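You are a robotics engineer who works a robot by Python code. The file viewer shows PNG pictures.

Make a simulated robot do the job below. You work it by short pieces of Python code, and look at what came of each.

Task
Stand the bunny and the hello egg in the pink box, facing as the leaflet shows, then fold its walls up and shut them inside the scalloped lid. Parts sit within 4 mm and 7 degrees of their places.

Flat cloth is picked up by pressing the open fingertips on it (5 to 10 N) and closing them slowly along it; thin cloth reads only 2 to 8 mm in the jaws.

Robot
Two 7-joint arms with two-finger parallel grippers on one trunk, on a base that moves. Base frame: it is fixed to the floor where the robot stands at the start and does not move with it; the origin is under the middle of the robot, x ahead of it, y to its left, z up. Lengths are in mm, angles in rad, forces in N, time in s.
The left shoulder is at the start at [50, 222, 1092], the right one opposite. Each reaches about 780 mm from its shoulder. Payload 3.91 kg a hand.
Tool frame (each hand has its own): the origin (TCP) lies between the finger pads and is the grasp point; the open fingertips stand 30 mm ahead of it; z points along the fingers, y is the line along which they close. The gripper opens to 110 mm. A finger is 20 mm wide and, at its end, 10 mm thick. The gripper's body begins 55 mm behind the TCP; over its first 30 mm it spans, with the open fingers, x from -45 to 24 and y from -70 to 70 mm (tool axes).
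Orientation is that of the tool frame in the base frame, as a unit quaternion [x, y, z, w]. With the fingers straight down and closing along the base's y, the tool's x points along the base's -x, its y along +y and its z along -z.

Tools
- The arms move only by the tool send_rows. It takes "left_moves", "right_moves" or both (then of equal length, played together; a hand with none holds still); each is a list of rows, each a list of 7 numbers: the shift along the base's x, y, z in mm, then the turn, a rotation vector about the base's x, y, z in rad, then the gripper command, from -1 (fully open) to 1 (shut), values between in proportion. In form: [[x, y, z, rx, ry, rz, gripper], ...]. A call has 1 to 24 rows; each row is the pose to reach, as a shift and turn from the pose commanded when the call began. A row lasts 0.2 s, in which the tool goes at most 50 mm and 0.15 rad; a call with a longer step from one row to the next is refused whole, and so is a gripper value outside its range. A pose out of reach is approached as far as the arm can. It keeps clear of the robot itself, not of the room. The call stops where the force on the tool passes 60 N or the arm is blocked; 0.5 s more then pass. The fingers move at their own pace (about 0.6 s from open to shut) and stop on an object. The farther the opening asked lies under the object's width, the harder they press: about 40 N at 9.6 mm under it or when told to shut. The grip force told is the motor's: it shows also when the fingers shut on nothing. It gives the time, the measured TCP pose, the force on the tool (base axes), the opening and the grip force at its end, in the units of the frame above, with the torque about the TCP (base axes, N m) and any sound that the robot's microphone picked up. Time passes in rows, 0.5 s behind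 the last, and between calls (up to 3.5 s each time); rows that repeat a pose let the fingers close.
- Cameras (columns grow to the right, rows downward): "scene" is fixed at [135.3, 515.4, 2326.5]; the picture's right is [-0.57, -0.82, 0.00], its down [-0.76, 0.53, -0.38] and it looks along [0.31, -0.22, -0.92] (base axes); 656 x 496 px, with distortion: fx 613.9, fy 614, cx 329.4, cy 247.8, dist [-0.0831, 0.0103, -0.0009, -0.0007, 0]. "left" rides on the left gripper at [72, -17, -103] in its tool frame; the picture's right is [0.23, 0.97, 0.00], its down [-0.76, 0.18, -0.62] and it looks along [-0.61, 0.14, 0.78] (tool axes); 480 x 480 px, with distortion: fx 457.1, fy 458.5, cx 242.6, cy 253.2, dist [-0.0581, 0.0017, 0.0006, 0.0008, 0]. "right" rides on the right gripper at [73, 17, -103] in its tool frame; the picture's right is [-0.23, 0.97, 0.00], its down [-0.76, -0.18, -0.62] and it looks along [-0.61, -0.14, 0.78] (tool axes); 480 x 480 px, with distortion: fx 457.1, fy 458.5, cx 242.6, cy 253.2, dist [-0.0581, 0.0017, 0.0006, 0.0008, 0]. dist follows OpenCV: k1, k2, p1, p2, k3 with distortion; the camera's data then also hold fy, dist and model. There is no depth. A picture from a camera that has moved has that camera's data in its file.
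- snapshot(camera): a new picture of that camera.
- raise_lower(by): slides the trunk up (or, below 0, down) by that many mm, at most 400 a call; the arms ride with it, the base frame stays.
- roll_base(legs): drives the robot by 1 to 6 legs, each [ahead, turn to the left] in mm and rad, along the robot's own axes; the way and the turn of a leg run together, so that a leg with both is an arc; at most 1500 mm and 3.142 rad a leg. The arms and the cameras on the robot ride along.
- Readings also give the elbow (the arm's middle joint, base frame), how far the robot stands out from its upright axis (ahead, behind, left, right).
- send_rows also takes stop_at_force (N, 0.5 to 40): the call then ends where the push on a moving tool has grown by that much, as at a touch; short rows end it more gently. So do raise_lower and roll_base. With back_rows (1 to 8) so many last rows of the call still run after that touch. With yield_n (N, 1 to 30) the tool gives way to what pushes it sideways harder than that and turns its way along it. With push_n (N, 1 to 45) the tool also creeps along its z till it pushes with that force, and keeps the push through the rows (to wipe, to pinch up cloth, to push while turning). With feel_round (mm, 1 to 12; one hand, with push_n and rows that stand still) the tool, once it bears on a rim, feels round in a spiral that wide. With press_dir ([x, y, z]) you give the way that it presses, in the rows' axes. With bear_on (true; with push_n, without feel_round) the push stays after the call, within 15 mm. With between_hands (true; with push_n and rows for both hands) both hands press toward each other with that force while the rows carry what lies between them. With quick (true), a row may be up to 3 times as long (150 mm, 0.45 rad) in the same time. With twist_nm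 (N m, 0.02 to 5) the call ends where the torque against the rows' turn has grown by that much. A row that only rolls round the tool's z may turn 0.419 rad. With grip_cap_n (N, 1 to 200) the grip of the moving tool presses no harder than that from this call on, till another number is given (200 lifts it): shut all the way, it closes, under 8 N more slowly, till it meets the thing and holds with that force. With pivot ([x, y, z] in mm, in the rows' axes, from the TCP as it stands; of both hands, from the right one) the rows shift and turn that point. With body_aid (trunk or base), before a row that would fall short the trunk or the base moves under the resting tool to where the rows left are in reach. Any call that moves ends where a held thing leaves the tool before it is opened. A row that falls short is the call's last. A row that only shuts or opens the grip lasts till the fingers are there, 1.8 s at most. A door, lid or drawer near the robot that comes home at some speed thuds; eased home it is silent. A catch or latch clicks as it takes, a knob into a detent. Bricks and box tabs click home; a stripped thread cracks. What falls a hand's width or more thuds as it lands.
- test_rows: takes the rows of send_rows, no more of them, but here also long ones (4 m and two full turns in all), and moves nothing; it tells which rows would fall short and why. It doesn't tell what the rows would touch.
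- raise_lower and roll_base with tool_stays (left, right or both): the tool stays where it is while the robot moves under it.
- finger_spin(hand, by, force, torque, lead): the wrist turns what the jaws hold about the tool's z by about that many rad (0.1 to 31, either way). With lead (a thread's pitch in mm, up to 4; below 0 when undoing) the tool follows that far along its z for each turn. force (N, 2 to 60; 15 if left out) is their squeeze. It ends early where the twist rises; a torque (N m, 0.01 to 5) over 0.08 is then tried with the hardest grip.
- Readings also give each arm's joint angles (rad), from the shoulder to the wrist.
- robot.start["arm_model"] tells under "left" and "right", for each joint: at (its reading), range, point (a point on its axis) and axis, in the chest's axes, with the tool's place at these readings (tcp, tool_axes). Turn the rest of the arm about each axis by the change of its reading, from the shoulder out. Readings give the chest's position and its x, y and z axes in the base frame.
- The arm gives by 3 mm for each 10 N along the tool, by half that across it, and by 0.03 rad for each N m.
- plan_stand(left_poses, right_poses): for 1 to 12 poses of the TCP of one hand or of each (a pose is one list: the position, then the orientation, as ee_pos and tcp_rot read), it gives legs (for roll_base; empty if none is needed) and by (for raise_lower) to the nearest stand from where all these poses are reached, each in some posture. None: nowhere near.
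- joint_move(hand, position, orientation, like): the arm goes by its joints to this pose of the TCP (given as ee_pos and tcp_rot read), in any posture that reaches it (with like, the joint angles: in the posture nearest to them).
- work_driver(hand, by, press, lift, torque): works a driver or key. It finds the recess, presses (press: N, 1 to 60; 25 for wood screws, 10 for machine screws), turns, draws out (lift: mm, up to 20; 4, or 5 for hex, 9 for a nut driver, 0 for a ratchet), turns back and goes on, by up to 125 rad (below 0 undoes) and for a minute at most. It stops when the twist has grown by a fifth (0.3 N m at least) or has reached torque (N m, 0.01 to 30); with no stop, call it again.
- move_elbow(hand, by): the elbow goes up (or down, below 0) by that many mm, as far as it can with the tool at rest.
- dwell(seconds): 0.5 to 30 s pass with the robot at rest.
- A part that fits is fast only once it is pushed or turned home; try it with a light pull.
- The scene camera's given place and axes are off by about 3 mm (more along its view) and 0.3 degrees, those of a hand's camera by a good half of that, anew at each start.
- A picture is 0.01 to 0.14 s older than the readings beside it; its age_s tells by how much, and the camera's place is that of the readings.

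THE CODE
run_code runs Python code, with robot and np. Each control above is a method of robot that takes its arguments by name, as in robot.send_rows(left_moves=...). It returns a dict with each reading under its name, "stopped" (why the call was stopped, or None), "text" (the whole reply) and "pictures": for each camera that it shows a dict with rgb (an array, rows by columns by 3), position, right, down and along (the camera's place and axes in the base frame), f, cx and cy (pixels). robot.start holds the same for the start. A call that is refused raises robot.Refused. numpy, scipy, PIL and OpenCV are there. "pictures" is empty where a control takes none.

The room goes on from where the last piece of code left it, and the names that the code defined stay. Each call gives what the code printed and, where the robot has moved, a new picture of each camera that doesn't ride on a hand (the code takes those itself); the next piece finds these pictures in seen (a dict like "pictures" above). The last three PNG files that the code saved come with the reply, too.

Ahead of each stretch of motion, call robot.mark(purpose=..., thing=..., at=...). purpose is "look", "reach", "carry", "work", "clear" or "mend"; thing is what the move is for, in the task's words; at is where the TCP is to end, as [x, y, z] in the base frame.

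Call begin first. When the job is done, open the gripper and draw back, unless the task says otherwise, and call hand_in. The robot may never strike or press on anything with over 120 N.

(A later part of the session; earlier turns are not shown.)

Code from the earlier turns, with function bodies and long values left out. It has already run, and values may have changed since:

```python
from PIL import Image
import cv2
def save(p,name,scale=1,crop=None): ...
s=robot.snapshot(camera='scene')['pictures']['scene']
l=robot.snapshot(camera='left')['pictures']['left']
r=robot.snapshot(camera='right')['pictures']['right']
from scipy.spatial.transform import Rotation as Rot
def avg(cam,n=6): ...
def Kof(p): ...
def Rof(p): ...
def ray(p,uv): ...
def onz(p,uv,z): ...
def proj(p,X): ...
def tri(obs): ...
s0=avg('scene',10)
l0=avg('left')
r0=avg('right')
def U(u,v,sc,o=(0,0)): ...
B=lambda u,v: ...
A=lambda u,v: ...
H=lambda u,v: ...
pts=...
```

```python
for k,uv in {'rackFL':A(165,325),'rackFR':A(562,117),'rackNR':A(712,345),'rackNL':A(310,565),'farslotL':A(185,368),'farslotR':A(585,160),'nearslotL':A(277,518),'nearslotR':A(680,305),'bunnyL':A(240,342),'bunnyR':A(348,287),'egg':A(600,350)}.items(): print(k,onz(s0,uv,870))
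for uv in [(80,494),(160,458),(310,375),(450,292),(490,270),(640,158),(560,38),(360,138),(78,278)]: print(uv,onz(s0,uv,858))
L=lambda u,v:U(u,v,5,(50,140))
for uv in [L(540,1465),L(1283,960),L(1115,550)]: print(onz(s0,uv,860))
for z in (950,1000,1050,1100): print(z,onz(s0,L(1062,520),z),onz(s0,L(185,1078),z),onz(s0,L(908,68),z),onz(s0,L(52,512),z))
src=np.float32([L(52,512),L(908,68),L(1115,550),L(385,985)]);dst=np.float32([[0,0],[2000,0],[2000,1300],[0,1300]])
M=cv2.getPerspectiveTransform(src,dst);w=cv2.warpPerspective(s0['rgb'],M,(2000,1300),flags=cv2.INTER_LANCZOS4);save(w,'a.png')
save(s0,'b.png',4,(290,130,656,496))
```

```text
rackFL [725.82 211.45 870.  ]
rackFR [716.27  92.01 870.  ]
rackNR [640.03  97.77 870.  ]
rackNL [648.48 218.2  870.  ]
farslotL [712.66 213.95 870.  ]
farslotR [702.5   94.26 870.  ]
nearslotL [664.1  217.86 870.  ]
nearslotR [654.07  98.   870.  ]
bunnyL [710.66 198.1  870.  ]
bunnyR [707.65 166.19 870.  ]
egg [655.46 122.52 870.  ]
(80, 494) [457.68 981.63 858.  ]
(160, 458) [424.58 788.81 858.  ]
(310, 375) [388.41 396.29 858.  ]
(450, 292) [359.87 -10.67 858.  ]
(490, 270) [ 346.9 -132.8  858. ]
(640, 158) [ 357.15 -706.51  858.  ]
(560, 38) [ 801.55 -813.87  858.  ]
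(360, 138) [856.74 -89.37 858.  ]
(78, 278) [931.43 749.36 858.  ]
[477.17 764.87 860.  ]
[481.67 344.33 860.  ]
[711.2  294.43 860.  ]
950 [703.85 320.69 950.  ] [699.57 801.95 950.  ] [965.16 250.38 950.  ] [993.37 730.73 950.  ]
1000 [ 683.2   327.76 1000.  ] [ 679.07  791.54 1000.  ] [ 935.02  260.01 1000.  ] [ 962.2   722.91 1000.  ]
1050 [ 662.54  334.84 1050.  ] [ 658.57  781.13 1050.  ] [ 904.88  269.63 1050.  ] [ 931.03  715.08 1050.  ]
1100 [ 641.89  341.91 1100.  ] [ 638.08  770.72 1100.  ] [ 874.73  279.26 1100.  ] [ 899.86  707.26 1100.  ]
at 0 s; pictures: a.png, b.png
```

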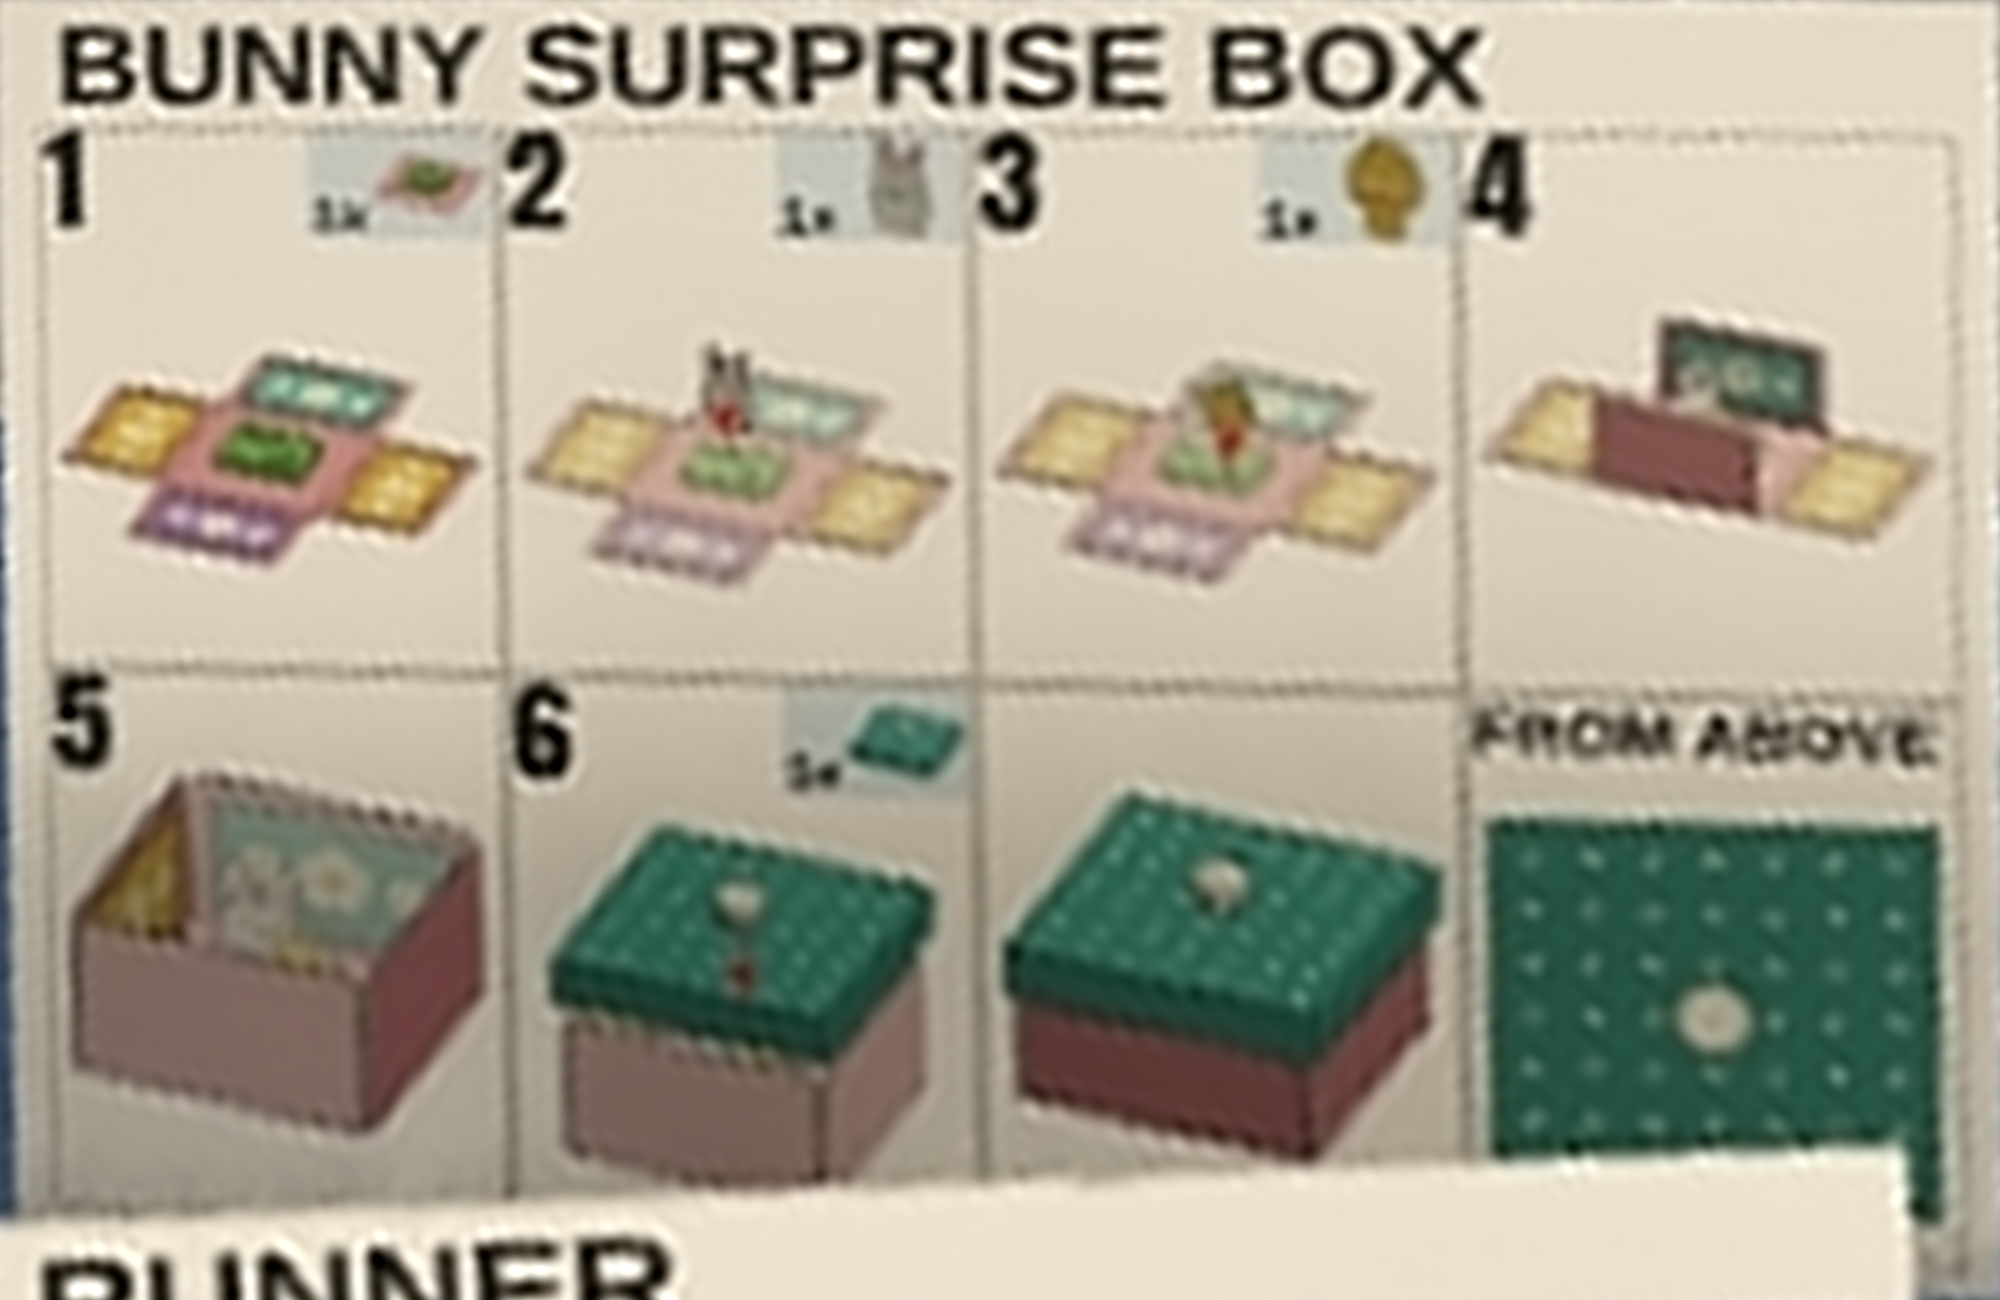

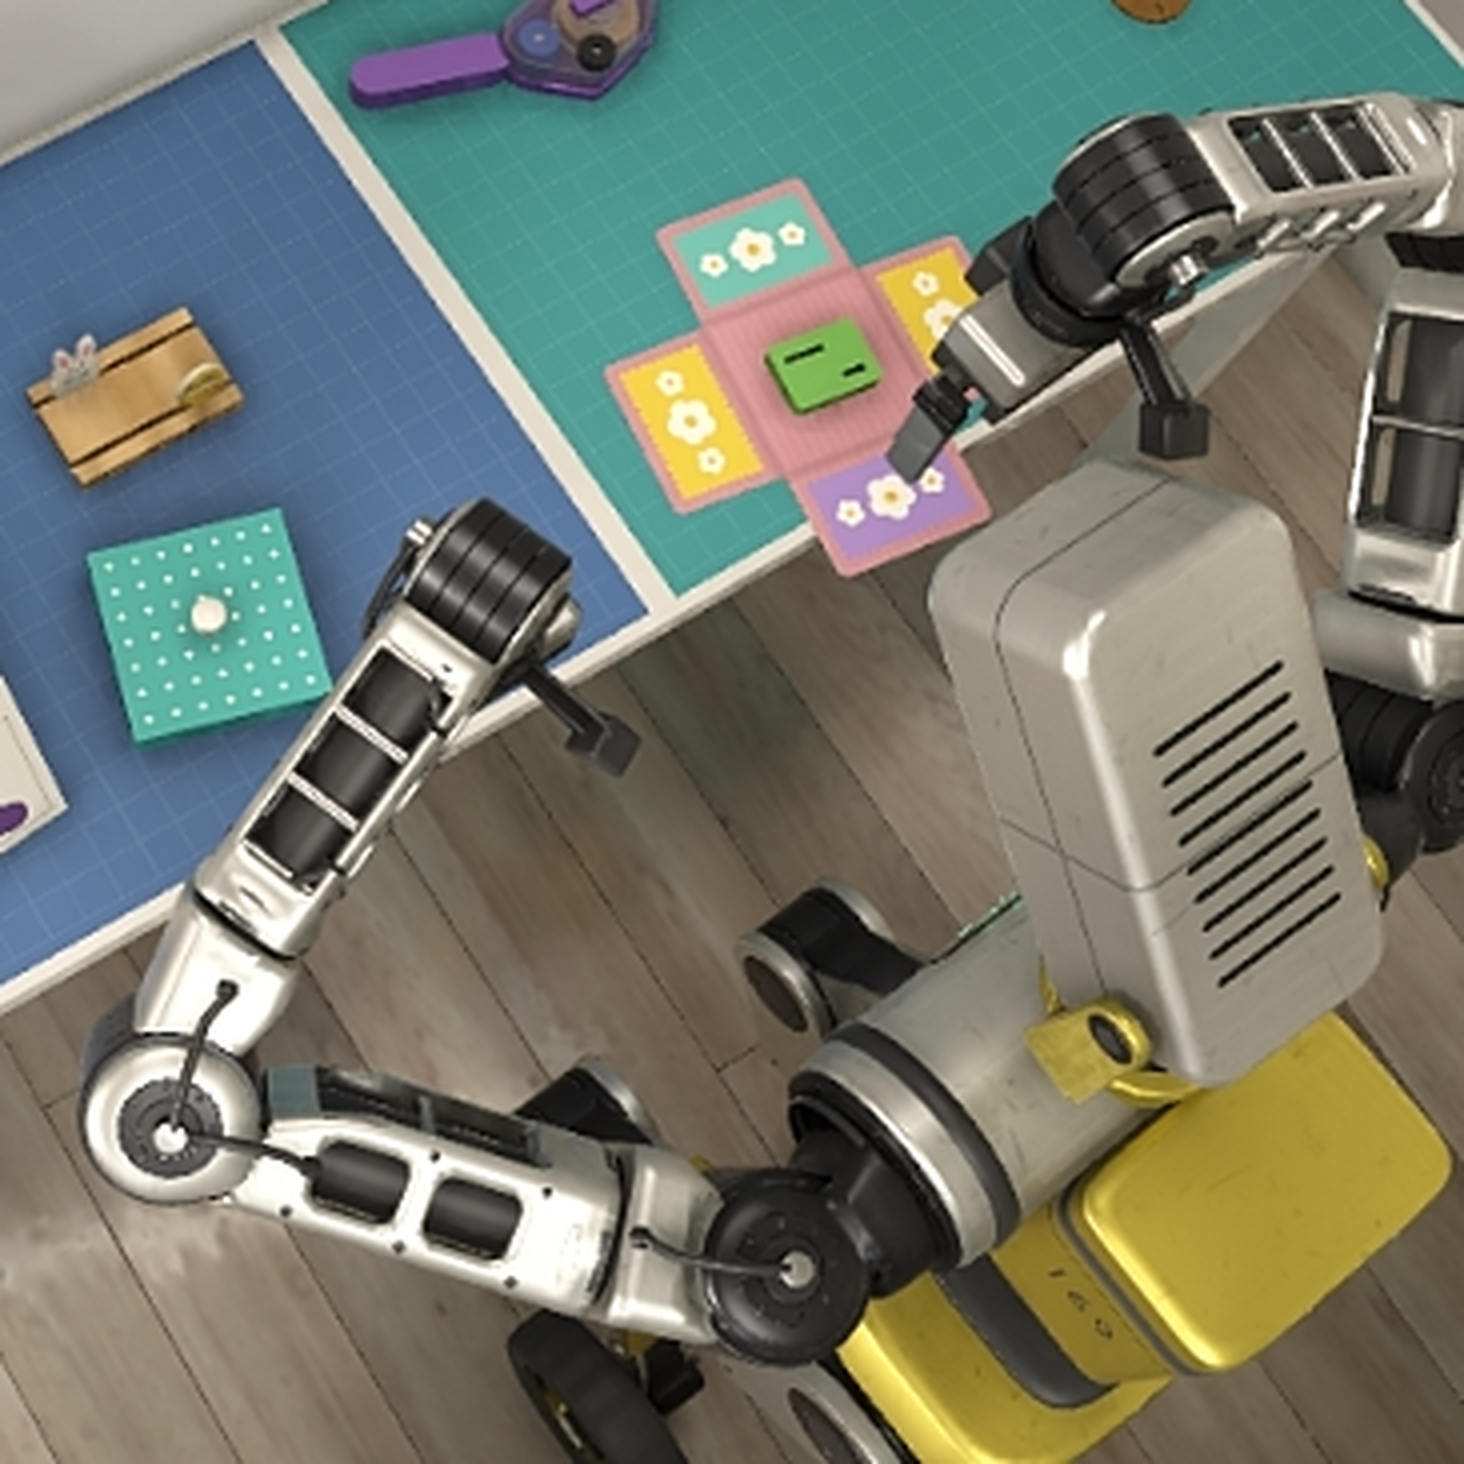

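```python
R0=Rot.from_quat([0,1,0,0])
def ori(yaw_deg): return Rot.from_euler('z',yaw_deg,degrees=True)*R0
st=robot.start
def show(r):
    global st
    st=r
    print('t',r['t'],'stopped',r['stopped'])
    for h in('left','right'):
        e=(Rot.from_quat(r[h+'_tcp_rot'])*R0.inv()).as_euler('ZYX',degrees=True)
        print(h,np.array(r[h+'_ee_pos']),'ypr',e,'F',np.array(r[h+'_wrist_force']),'T',np.array(r[h+'_torque']),'w',r[h+'_gripper_width'],'gf',r[h+'_finger_force'],'\n   q',np.array(r[h+'_joint angles']),'el',np.array(r[h+'_elbow']))
robot.mark(purpose='reach',thing='bunny',at=[484,40,1076])
r=robot.roll_base(legs=[[85,-0.3]]);show(r);print(r['text'])
l1=avg('left');r1=avg('right');save(l1,'l.png',2);save(r1,'r.png',2)
```

```text
t 1.8 stopped None
left [ 484.7   40.3 1075.3] ypr [-17.14   0.     0.  ] F [0.9 0.4 0.1] T [ 0.01 -0.01  0.03] w 110.2 gf 0.1 
   q [ 1.73  0.75 -1.15  1.94  1.89 -2.01  1.29] el [ 469.2  298.7 1137.5]
right [ 343.6 -233.3 1201.9] ypr [-17.14  -0.11   0.02] F [ 1.1 -0.6 -0.4] T [-0.01  0.   -0.02] w 109.9 gf 0.1 
   q [ 2.26  0.62 -1.36  1.74 -0.85  2.01 -1.79] el [ 206.5 -448.2 1258.6]
t: 1.8
left_ee_pos: [484.7, 40.3, 1075.3]
left_tcp_rot: [0.149, 0.989, 0.0, 0.0]
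left_wrist_force: [0.9, 0.4, 0.1]
left_torque: [0.01, -0.01, 0.03]
left_gripper_width: 110.2
left_finger_force: 0.1
left_joint angles: [1.728, 0.747, -1.15, 1.937, 1.894, -2.011, 1.288]
left_elbow: [469.2, 298.7, 1137.5]
right_ee_pos: [343.6, -233.3, 1201.9]
right_tcp_rot: [0.149, 0.989, 0.0, 0.001]
right_wrist_force: [1.1, -0.6, -0.4]
right_torque: [-0.01, 0.0, -0.02]
right_gripper_width: 109.9
right_finger_force: 0.1
right_joint angles: [2.262, 0.625, -1.365, 1.742, -0.846, 2.011, -1.792]
right_elbow: [206.5, -448.2, 1258.6]
trunk travel left (down, up): [-334.0, 148.0]
robot x, y, heading: [83.8, -8.4, -0.295]
stands out: [412.0, 293.0, 479.0, 446.0]
chest position: [82.8, -11.5, 1092.8]
chest axes: [[0.9557, -0.2943, 0.0001], [0.2943, 0.9557, -0.0001], [0.0, 0.0001, 1.0]]
at 2 s; pictures: scene, l.png, r.png
```

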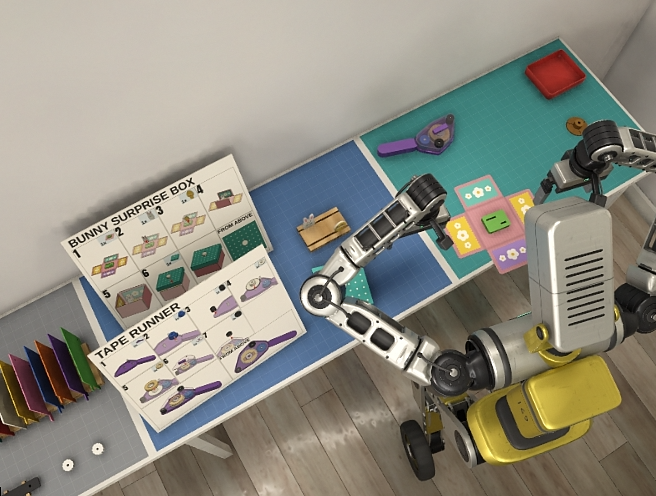

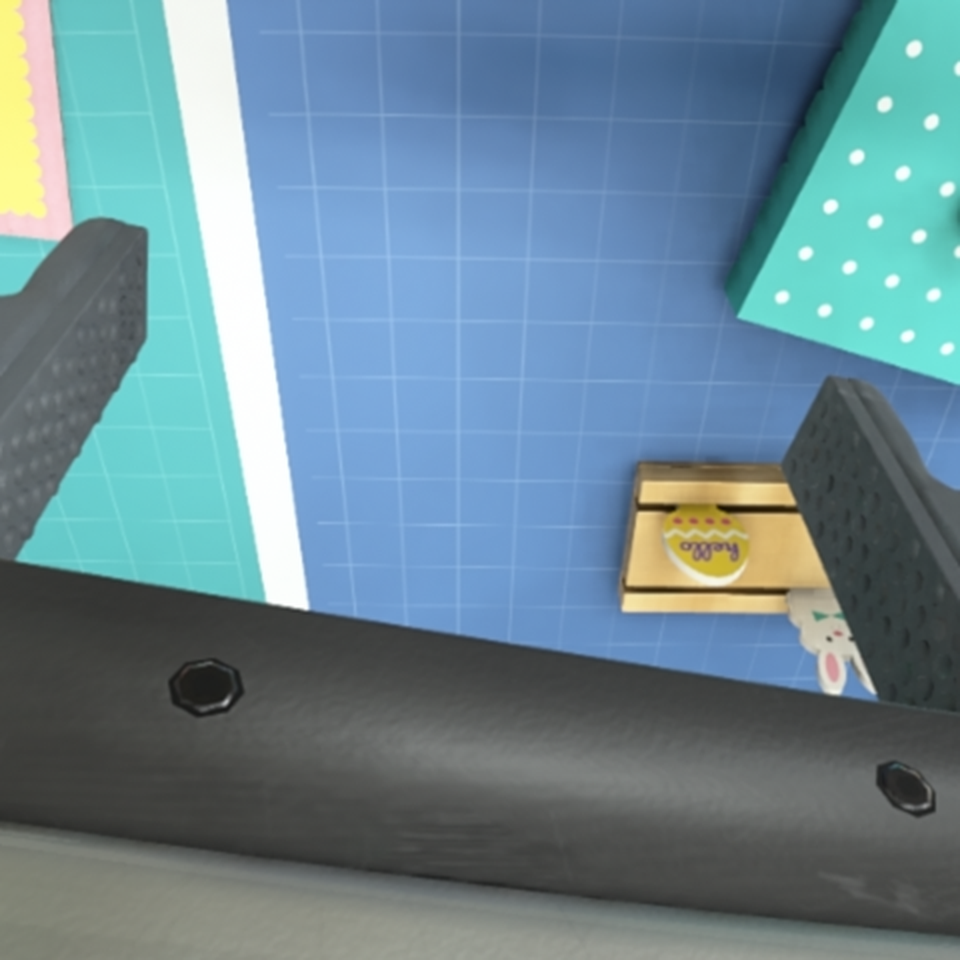

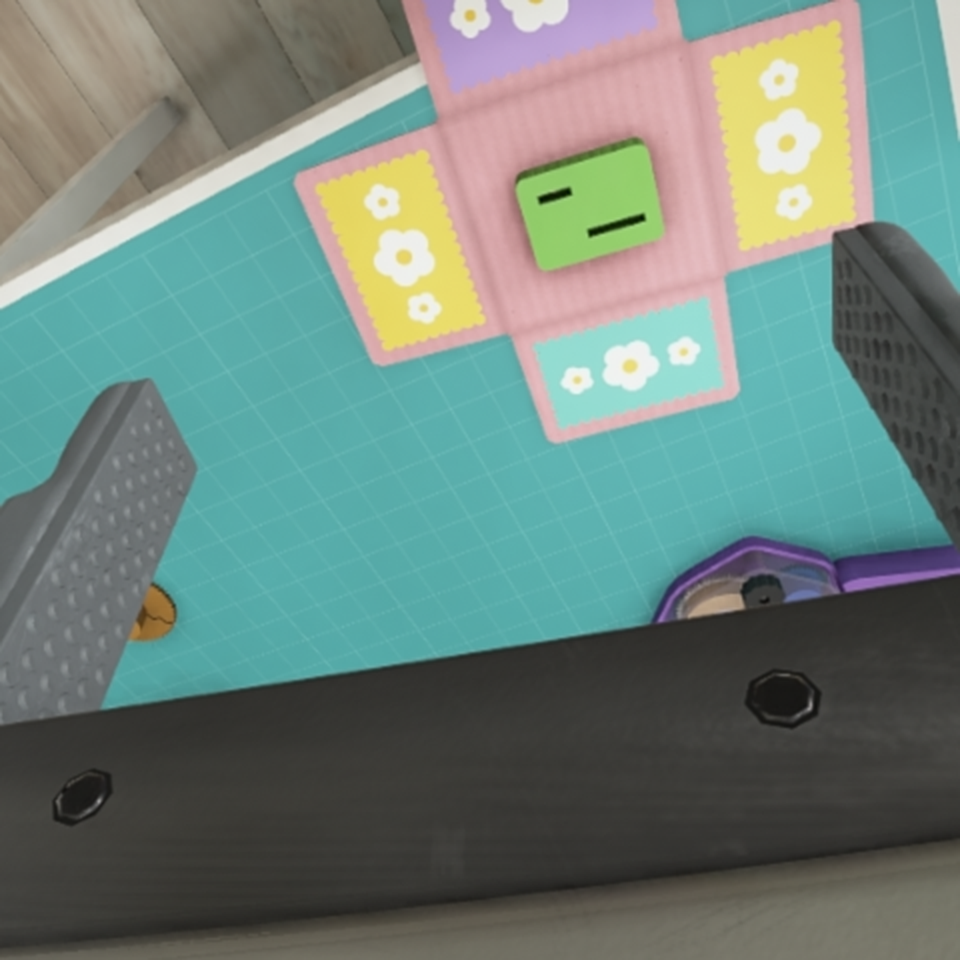

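```python
save(l1,'a.png',9,(300,220,450,360))
save(r1,'b.png',5,(140,0,450,230))
save(s0,'c.png',22,(292,202,356,256))
print({k:v for k,v in l1.items() if k!='rgb'})
```

```text
{'position': array([ 411.3,   46.3, 1177.4]), 'right': array([ 0.07,  1.  , -0.  ]), 'down': array([ 0.78, -0.05,  0.62]), 'along': array([ 0.62, -0.04, -0.78]), 'f': 457.1, 'cx': 242.6, 'cy': 253.2, 'fy': 458.5, 'dist': array([-0.06,  0.  ,  0.  ,  0.  ,  0.  ]), 'model': 'radial', 'age_s': 0.016}
at 2 s; pictures: a.png, b.png, c.png
```

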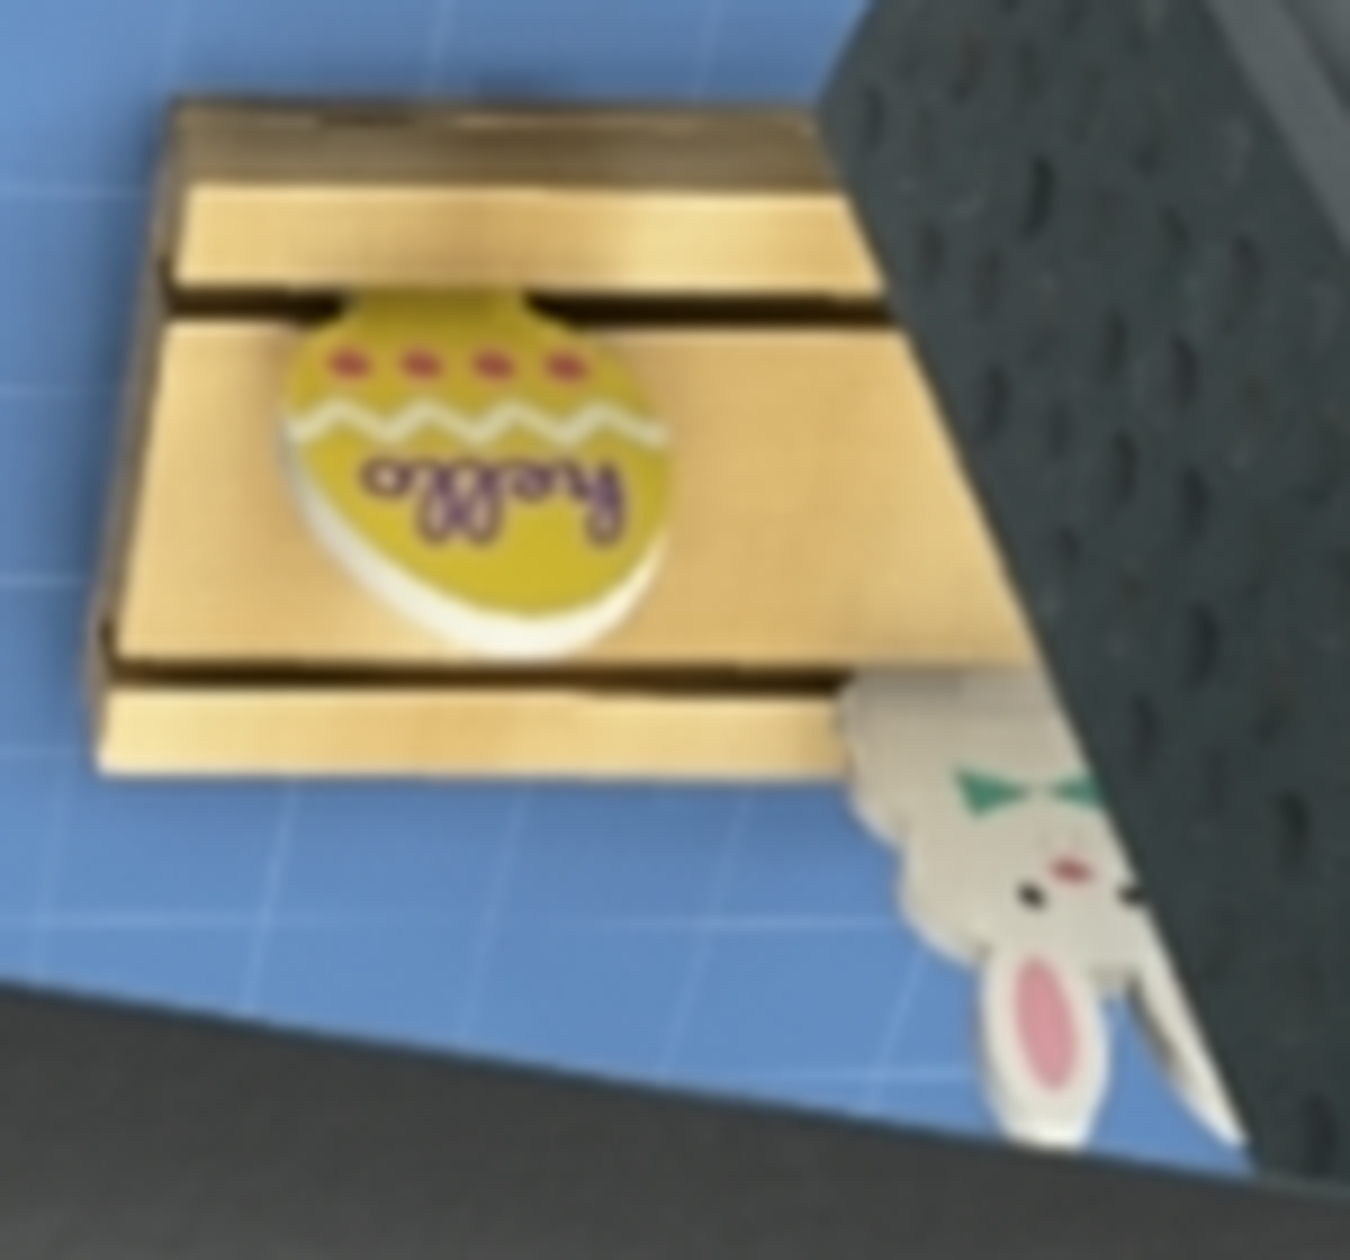

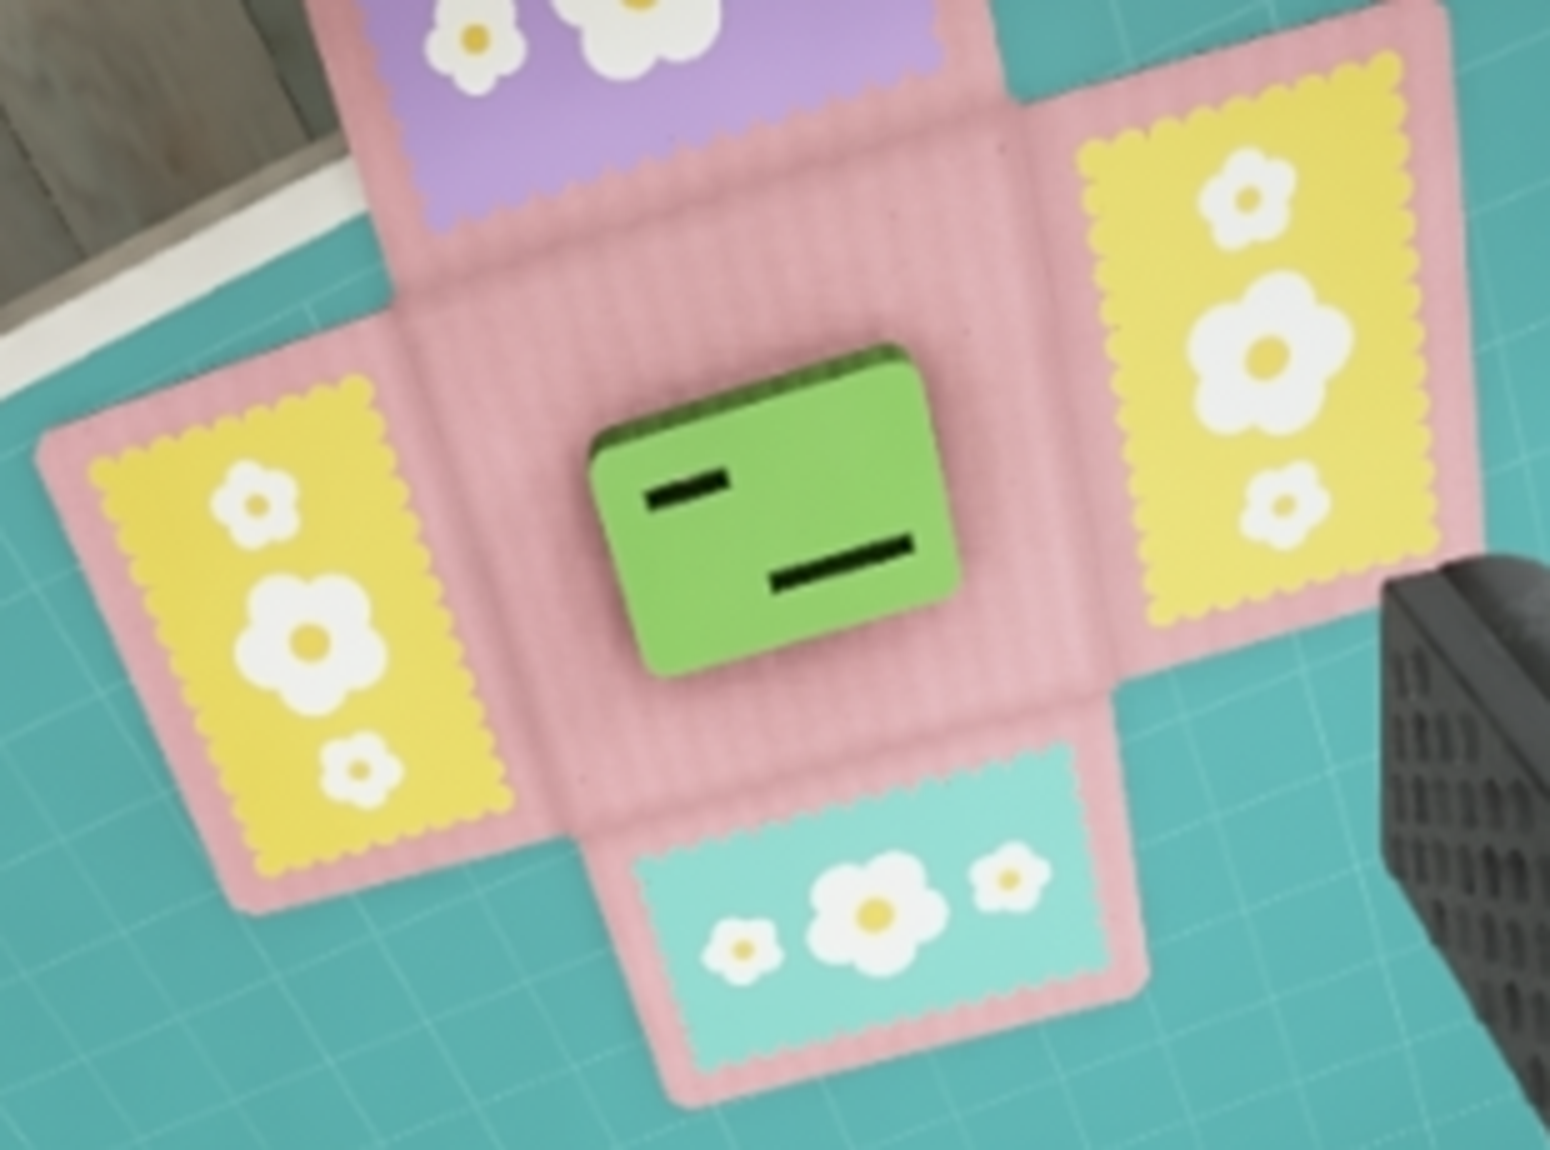

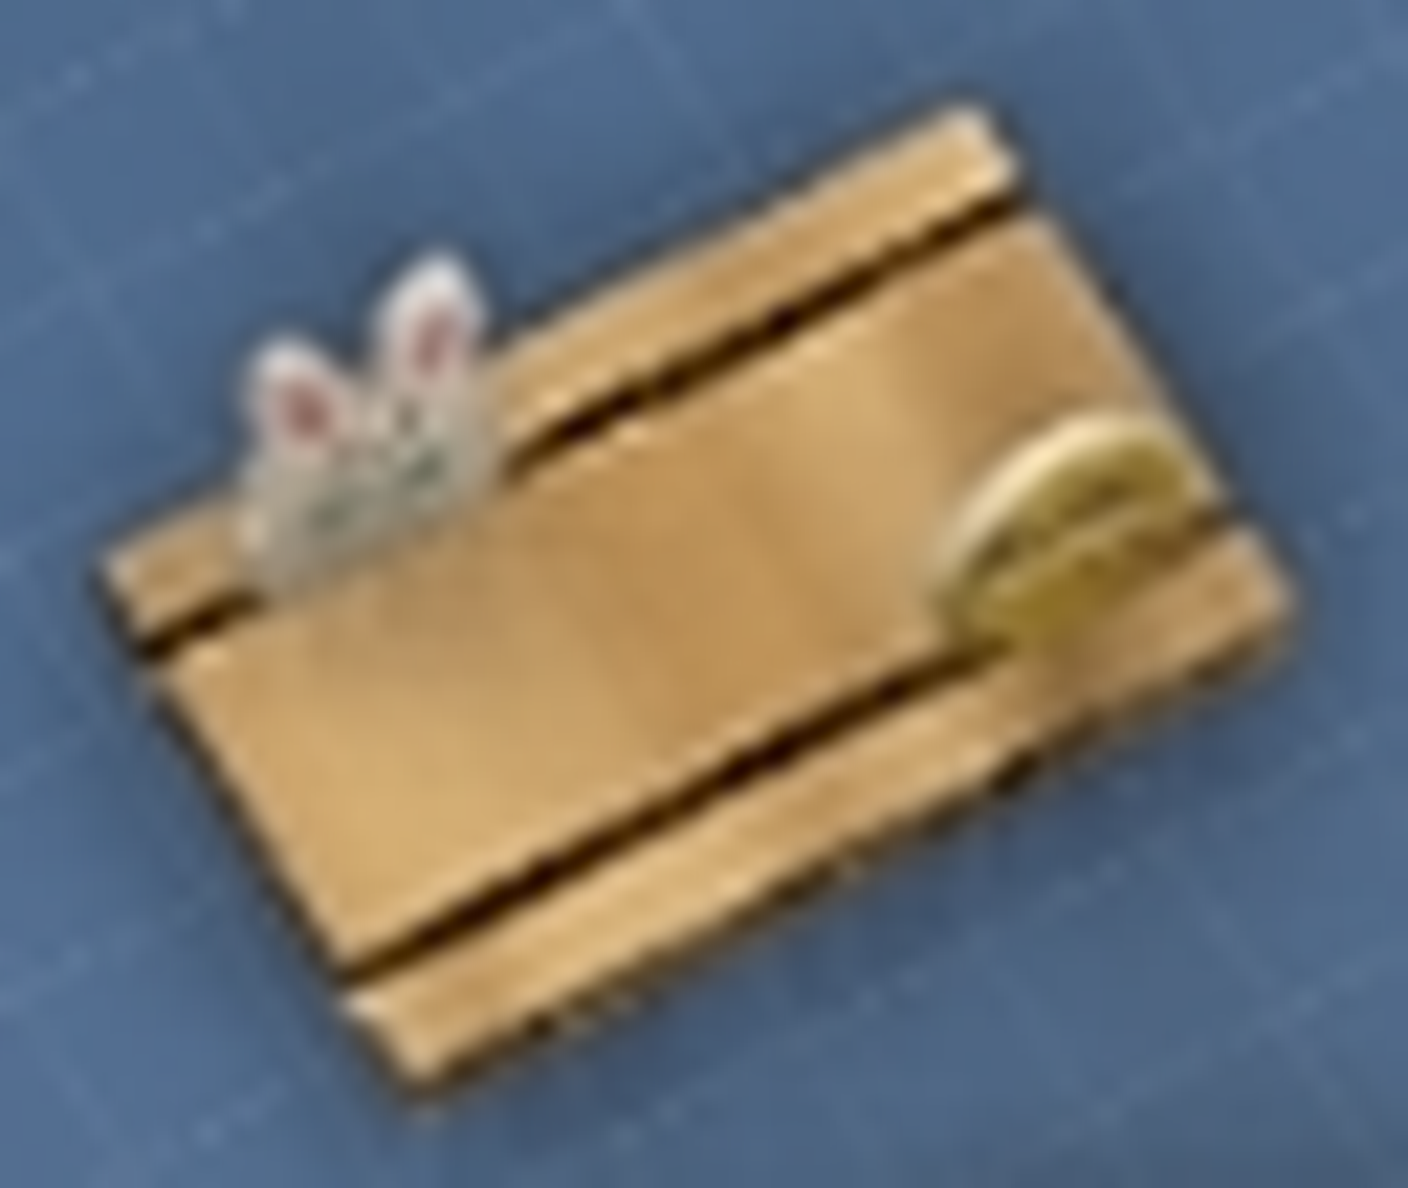

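```python
from scipy.optimize import least_squares
def blob(p,uv,rad,fn,it=4):
    im=fn(p['rgb'].astype(float)); u,v=uv
    yy,xx=np.mgrid[:im.shape[0],:im.shape[1]]
    for _ in range(it):
        m=(xx-u)**2+(yy-v)**2<=rad**2
        if m.sum()<5: return None,0
        lo=np.percentile(im[m],25);hi=im[m].max();w=np.clip(im-(lo+0.25*(hi-lo)),0,None)*m
        if w.sum()==0: return None,0
        u,v=(w*xx).sum()/w.sum(),(w*yy).sum()/w.sum()
    return (u,v),hi-lo
fwhite=lambda a:a[...,0]; fyel=lambda a:-a[...,2]
PIC={'s0':('scene',s0),'l0':('left',l0),'l1':('left',l1),'r0':('right',r0),'r1':('right',r1)}
OBS={}
def add(name,pic,uv): OBS.setdefault(name,{})[pic]=np.array(uv,float)
# lid dots: i along NR->FR, j along NR->NL
def dots(pic,known,rad):
    p=PIC[pic][1];Hm,_=cv2.findHomography(np.float32(list(known.keys())),np.float32(list(known.values())))
    n=0
    for i in range(7):
        for j in range(7):
            if abs(i-3)<=1 and abs(j-3)<=1: continue
            uv=cv2.perspectiveTransform(np.float32([[[i,j]]]),Hm)[0,0]
            if not(rad<uv[0]<p['rgb'].shape[1]-rad and rad<uv[1]<p['rgb'].shape[0]-rad): continue
            c,a=blob(p,uv,rad,fwhite)
            if c and a>50 and np.linalg.norm(c-uv)<rad*.6: add(f'd{i}{j}',pic,c);n+=1
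    print(pic,n)
dots('s0',{(0,0):A(876,1048),(0,6):A(472,1147),(6,6):A(372,767),(6,0):A(766,671)},2.8)
dots('l0',{(0,0):H(445,366),(0,6):H(658,490),(6,6):H(514,636),(6,0):H(317,542)},5)
dots('l1',{(1,0):H(914,48),(6,0):H(782,297),(6,3):H(907,336),(3,1):H(903,173),(5,3):H(934,294)},6)
R5=lambda u,v:U(u,v,5,(30,10)); R6=lambda u,v:U(u,v,5,(140,0))
fl={'pc':(B(828,891),R5(711,275),None),'pl':(B(726,932),R5(871,272),None),'pr':(B(929,851),R5(553,277),R6(476,39)),
'lc':(B(327,703),R5(1210,738),R6(1267,357)),'ln':(B(378,801),R5(1215,606),R6(1248,199)),'lf':(B(275,606),R5(1206,863),R6(1284,505)),
'tc':(B(483,273),R5(791,1111),R6(875,916)),'tl':(B(385,311),R5(916,1111),R6(1009,879)),'tr':(B(581,236),R5(665,1112),R6(743,950)),
'rc':(None,R5(306,746),R6(311,643)),'rf':(B(914,358),R5(333,869),R6(359,770)),'rn':(None,R5(276,615),R6(256,505))}
for k,v in fl.items():
    for pic,uv in zip(('s0','r0','r1'),v):
        if uv is None: continue
        rad=(3.5 if k[1]=='c' else 2) if pic=='s0' else (6.5 if k[1]=='c' else 4)
        c,a=blob(PIC[pic][1],uv,rad,fyel); add('f'+k,pic,c if np.linalg.norm(np.array(c)-uv)<.6 else uv)
for k,a,b in [('sNR',R5(632,706),R6(642,492)),('sNL',R5(710,706),R6(725,467)),('sFR',R5(634,726),R6(648,512)),('sFL',R5(712,726),R6(731,487)),
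 ('lNR',R5(734,806),R6(767,574)),('lNL',R5(867,805),R6(911,532)),('lFR',R5(735,824),R6(773,595)),('lFL',R5(868,823),R6(916,553))]:
    add(k,'r0',a);add(k,'r1',b)
add('long','s0',B(611,535));add('short','s0',B(736,577))
for pic in('r0','r1'):
    add('long',pic,np.mean([OBS['l'+k][pic] for k in('NR','NL','FR','FL')],0));add('short',pic,np.mean([OBS['s'+k][pic] for k in('NR','NL','FR','FL')],0))
C=lambda u,v:U(u,v,22,(292,202)); D=lambda u,v:U(u,v,9,(300,220))
for k,a,b in [('rackNR',C(1298,608),D(188,184)),('rackFR',C(972,98),D(97,771)),('earR',C(432,342),D(1045,1022)),('eyeR',C(405,415),D(1031,894)),('bow',C(378,487),D(1040,791)),('eggtop',C(1070,450),D(528,617))]:
    add(k,'s0',a);add(k,'l1',b)
def adj(p,e,n=np.zeros(6)):
    q=dict(p);R=Rof(p);u,_,vt=np.linalg.svd(R);R=u@vt
    q['position']=np.array(p['position'])+R@(e[:3]+n[:3]);R=R@Rot.from_rotvec(e[3:]+n[3:]).as_matrix()
    q['right'],q['down'],q['along']=R.T;return q
def fproj(p,X):
    c=(np.atleast_2d(X)-p['position'])@Rof(p);x=c[:,0]/c[:,2];y=c[:,1]/c[:,2];k1,k2,p1,p2,k3=p['dist'];r2=x*x+y*y;g=1+k1*r2+k2*r2*r2
    return np.c_[p['f']*(x*g+2*p1*x*y+p2*(r2+2*x*x))+p['cx'],p['fy']*(y*g+p1*(r2+2*y*y)+2*p2*x*y)+p['cy']]
CAMS=['scene','left','right']
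def BA(pr=True):
    global ERR,PT,CP
    names=[k for k in OBS if len(OBS[k])>1];pics=list(PIC)
    X0=np.array([tri([(PIC[p][1],uv) for p,uv in OBS[k].items()])[0] for k in names])
    idx={p:[i for i,k in enumerate(names) if p in OBS[k]] for p in pics};uvs={p:np.array([OBS[names[i]][p] for i in idx[p]]) for p in pics}
    sg=np.array([[3,3,5,.005,.005,.005],[1.5,1.5,2,.003,.003,.003],[1.5,1.5,2,.003,.003,.003]]);sn=np.array([.35,.35,.35,.001,.001,.001])
    groups=[[i for i,k in enumerate(names) if k[0]=='d'],[i for i,k in enumerate(names) if k[1:] in('NR','NL','FR','FL') or k in('long','short')]]
    def un(x): return x[:18].reshape(3,6)*sg,x[18:18+6*len(pics)].reshape(-1,6)*sn,x[18+6*len(pics):].reshape(-1,3)+X0
    def f(x):
        e,n,X=un(x);res=[x[:18+6*len(pics)]]
        for a,p in enumerate(pics):
            if not idx[p]: continue
            w=np.array([0.2 if names[i][0] in 'df' else 0.6 for i in idx[p]])[:,None]
            res.append(((fproj(adj(PIC[p][1],e[CAMS.index(PIC[p][0])],n[a]),X[idx[p]])-uvs[p])/w).ravel())
        for g in groups: res.append((X[g,2]-X[g,2].mean())/.15)
        return np.concatenate(res)
    s=least_squares(f,np.zeros(18+6*len(pics)+X0.size),method='lm');e,n,X=un(s.x)
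    ERR=dict(zip(CAMS,e));PT=dict(zip(names,X));CP={p:adj(PIC[p][1],ERR[PIC[p][0]],n[a]) for a,p in enumerate(pics)}
    print('rms',np.sqrt(np.mean(s.fun**2)),'max',np.abs(s.fun).max())
    for c in CAMS: print(c,ERR[c][:3],np.degrees(ERR[c][3:]))
    if pr:
        for k in names:
            if k[0]!='d' or k in('d00','d06','d60','d66'): print(k,PT[k])
BA()
```

```text
s0 40
l0 40
l1 16
rms 0.2007294805296199 max 0.8171414252031481
scene [-0.4  -0.51  1.22] [0.17 0.02 0.22]
left [-0.63  0.42  0.42] [ 0.01  0.14 -0.08]
right [ 0.43 -0.03  0.02] [-0.02  0.06  0.  ]
d00 [462.54 175.89 883.32]
d06 [498.58 271.88 883.3 ]
d60 [558.35 139.81 883.31]
d66 [594.65 235.71 883.32]
fpc [ 350.44 -211.29  860.39]
fpl [ 357.09 -181.86  860.44]
fpr [ 343.71 -240.59  860.69]
flc [ 466.68 -137.82  860.84]
fln [ 437.39 -131.2   860.81]
flf [ 496.19 -144.52  860.56]
ftc [ 539.97 -254.2   860.6 ]
ftl [ 546.41 -224.83  861.  ]
ftr [ 533.32 -283.57  860.41]
frc [ 423.65 -327.53  860.6 ]
frf [ 453.34 -334.57  859.6 ]
frn [ 394.44 -320.99  860.18]
sNR [ 426.42 -252.23  872.24]
sNL [ 430.11 -236.37  872.25]
sFR [ 430.6  -253.19  872.25]
sFL [ 434.3  -237.24  872.25]
lNR [ 453.19 -238.81  872.24]
lNL [ 459.51 -210.99  872.25]
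lFR [ 457.5  -239.81  872.25]
lFL [ 463.78 -211.93  872.25]
long [ 458.46 -225.36  872.25]
short [ 430.31 -244.76  872.25]
rackNR [643.93  95.33 872.36]
rackFR [720.24  88.82 872.09]
earR [710.91 171.83 920.41]
eyeR [711.86 175.57 903.46]
bow [711.37 180.19 890.31]
eggtop [658.41 119.11 917.43]
at 2 s; pictures: none, as the robot has not moved
```

```python
from scipy.interpolate import PchipInterpolator, CubicSpline
def pose(h,r=None):
    r=r or st; return np.array(r[h+'_ee_pos'],float),Rot.from_quat(r[h+'_tcp_rot'])
G={'left':-1.,'right':-1.}
def gw(w): return float(np.clip(1-2*w/110,-1,1))
def ease(n,k=0.6):
    t=np.arange(1,n+1)/n; return (1-k)*t+k*(3*t*t-2*t**3)
def path(h,ps,Rt=None,w=None,n=10,rv=None,rfrac=1.,gfrac=(0,1.),k=0.6):
    p0,Rc=pose(h);P=np.vstack([p0]+[np.array(p,float) for p in ps])-p0
    d=np.r_[0,np.cumsum(np.linalg.norm(np.diff(P,axis=0),axis=1)+1e-6)];d/=d[-1]
    f=PchipInterpolator(d,P,axis=0);s=ease(n,k)
    if rv is None: rv=np.zeros(3) if Rt is None else (Rt*Rc.inv()).as_rotvec()
    g1=G[h] if w is None else gw(w)
    a,b=(0,rfrac) if np.isscalar(rfrac) else rfrac
    return [[*map(float,f(x)),*map(float,np.array(rv)*np.clip((x-a)/(b-a),0,1)),float(G[h]+(g1-G[h])*np.clip((x-gfrac[0])/(gfrac[1]-gfrac[0]),0,1))] for x in s]
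def send(left=None,right=None,**kw):
    a={}
    if left is not None: a['left_moves']=left
    if right is not None: a['right_moves']=right
    r=robot.send_rows(**a,**kw)
    if left is not None: G['left']=left[-1][6]
    if right is not None: G['right']=right[-1][6]
    show(r)
    for ln in r['text'].split('\n'):
        if not ln.startswith(('t:','left_','right_','trunk','robot x','stands','chest')): print('>>',ln)
    return r
rows=path('left',[[712.5,180,985]],ori(-94.8),36,n=13)
t=robot.test_rows(left_moves=rows);print(t['text'])
```

```text
every row is in reach
at 2 s; pictures: scene
```

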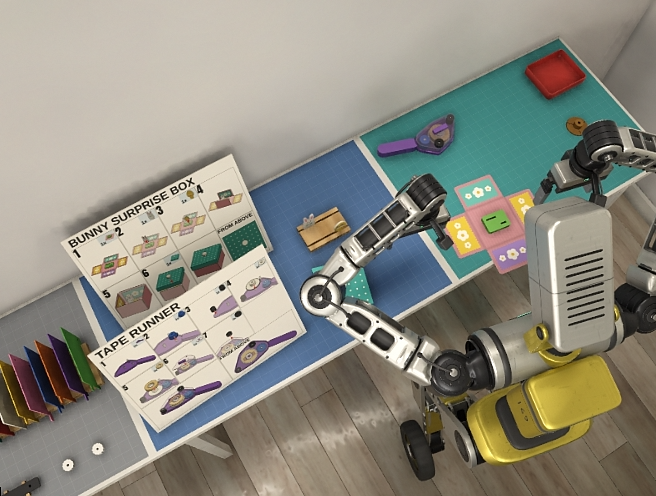

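```python
robot.mark(purpose='reach',thing='bunny',at=[712.5,180,985])
send(left=rows)
l2=avg('left');save(l2,'l.png',3)
```

```text
t 4.8 stopped None
left [712.4 180.  985.2] ypr [-94.94  -0.01  -0.32] F [-0.4 -0.5  1.2] T [-0.04  0.02  0.01] w 36.2 gf 0.0 
   q [ 1.69  0.81 -1.49  1.08  1.57 -1.76 -1.09] el [ 464.6  316.1 1117.8]
right [ 343.9 -233.4 1201.8] ypr [-17.14  -0.11   0.02] F [-0.3  0.8  0.9] T [ 0.03  0.01 -0.04] w 109.9 gf 0.1 
   q [ 2.26  0.62 -1.37  1.75 -0.85  2.01 -1.79] el [ 206.5 -448.2 1258.6]
>> left joints allow a turn about the tool's z of: [1.92, -4.014]
at 5 s; pictures: scene, l.png
```

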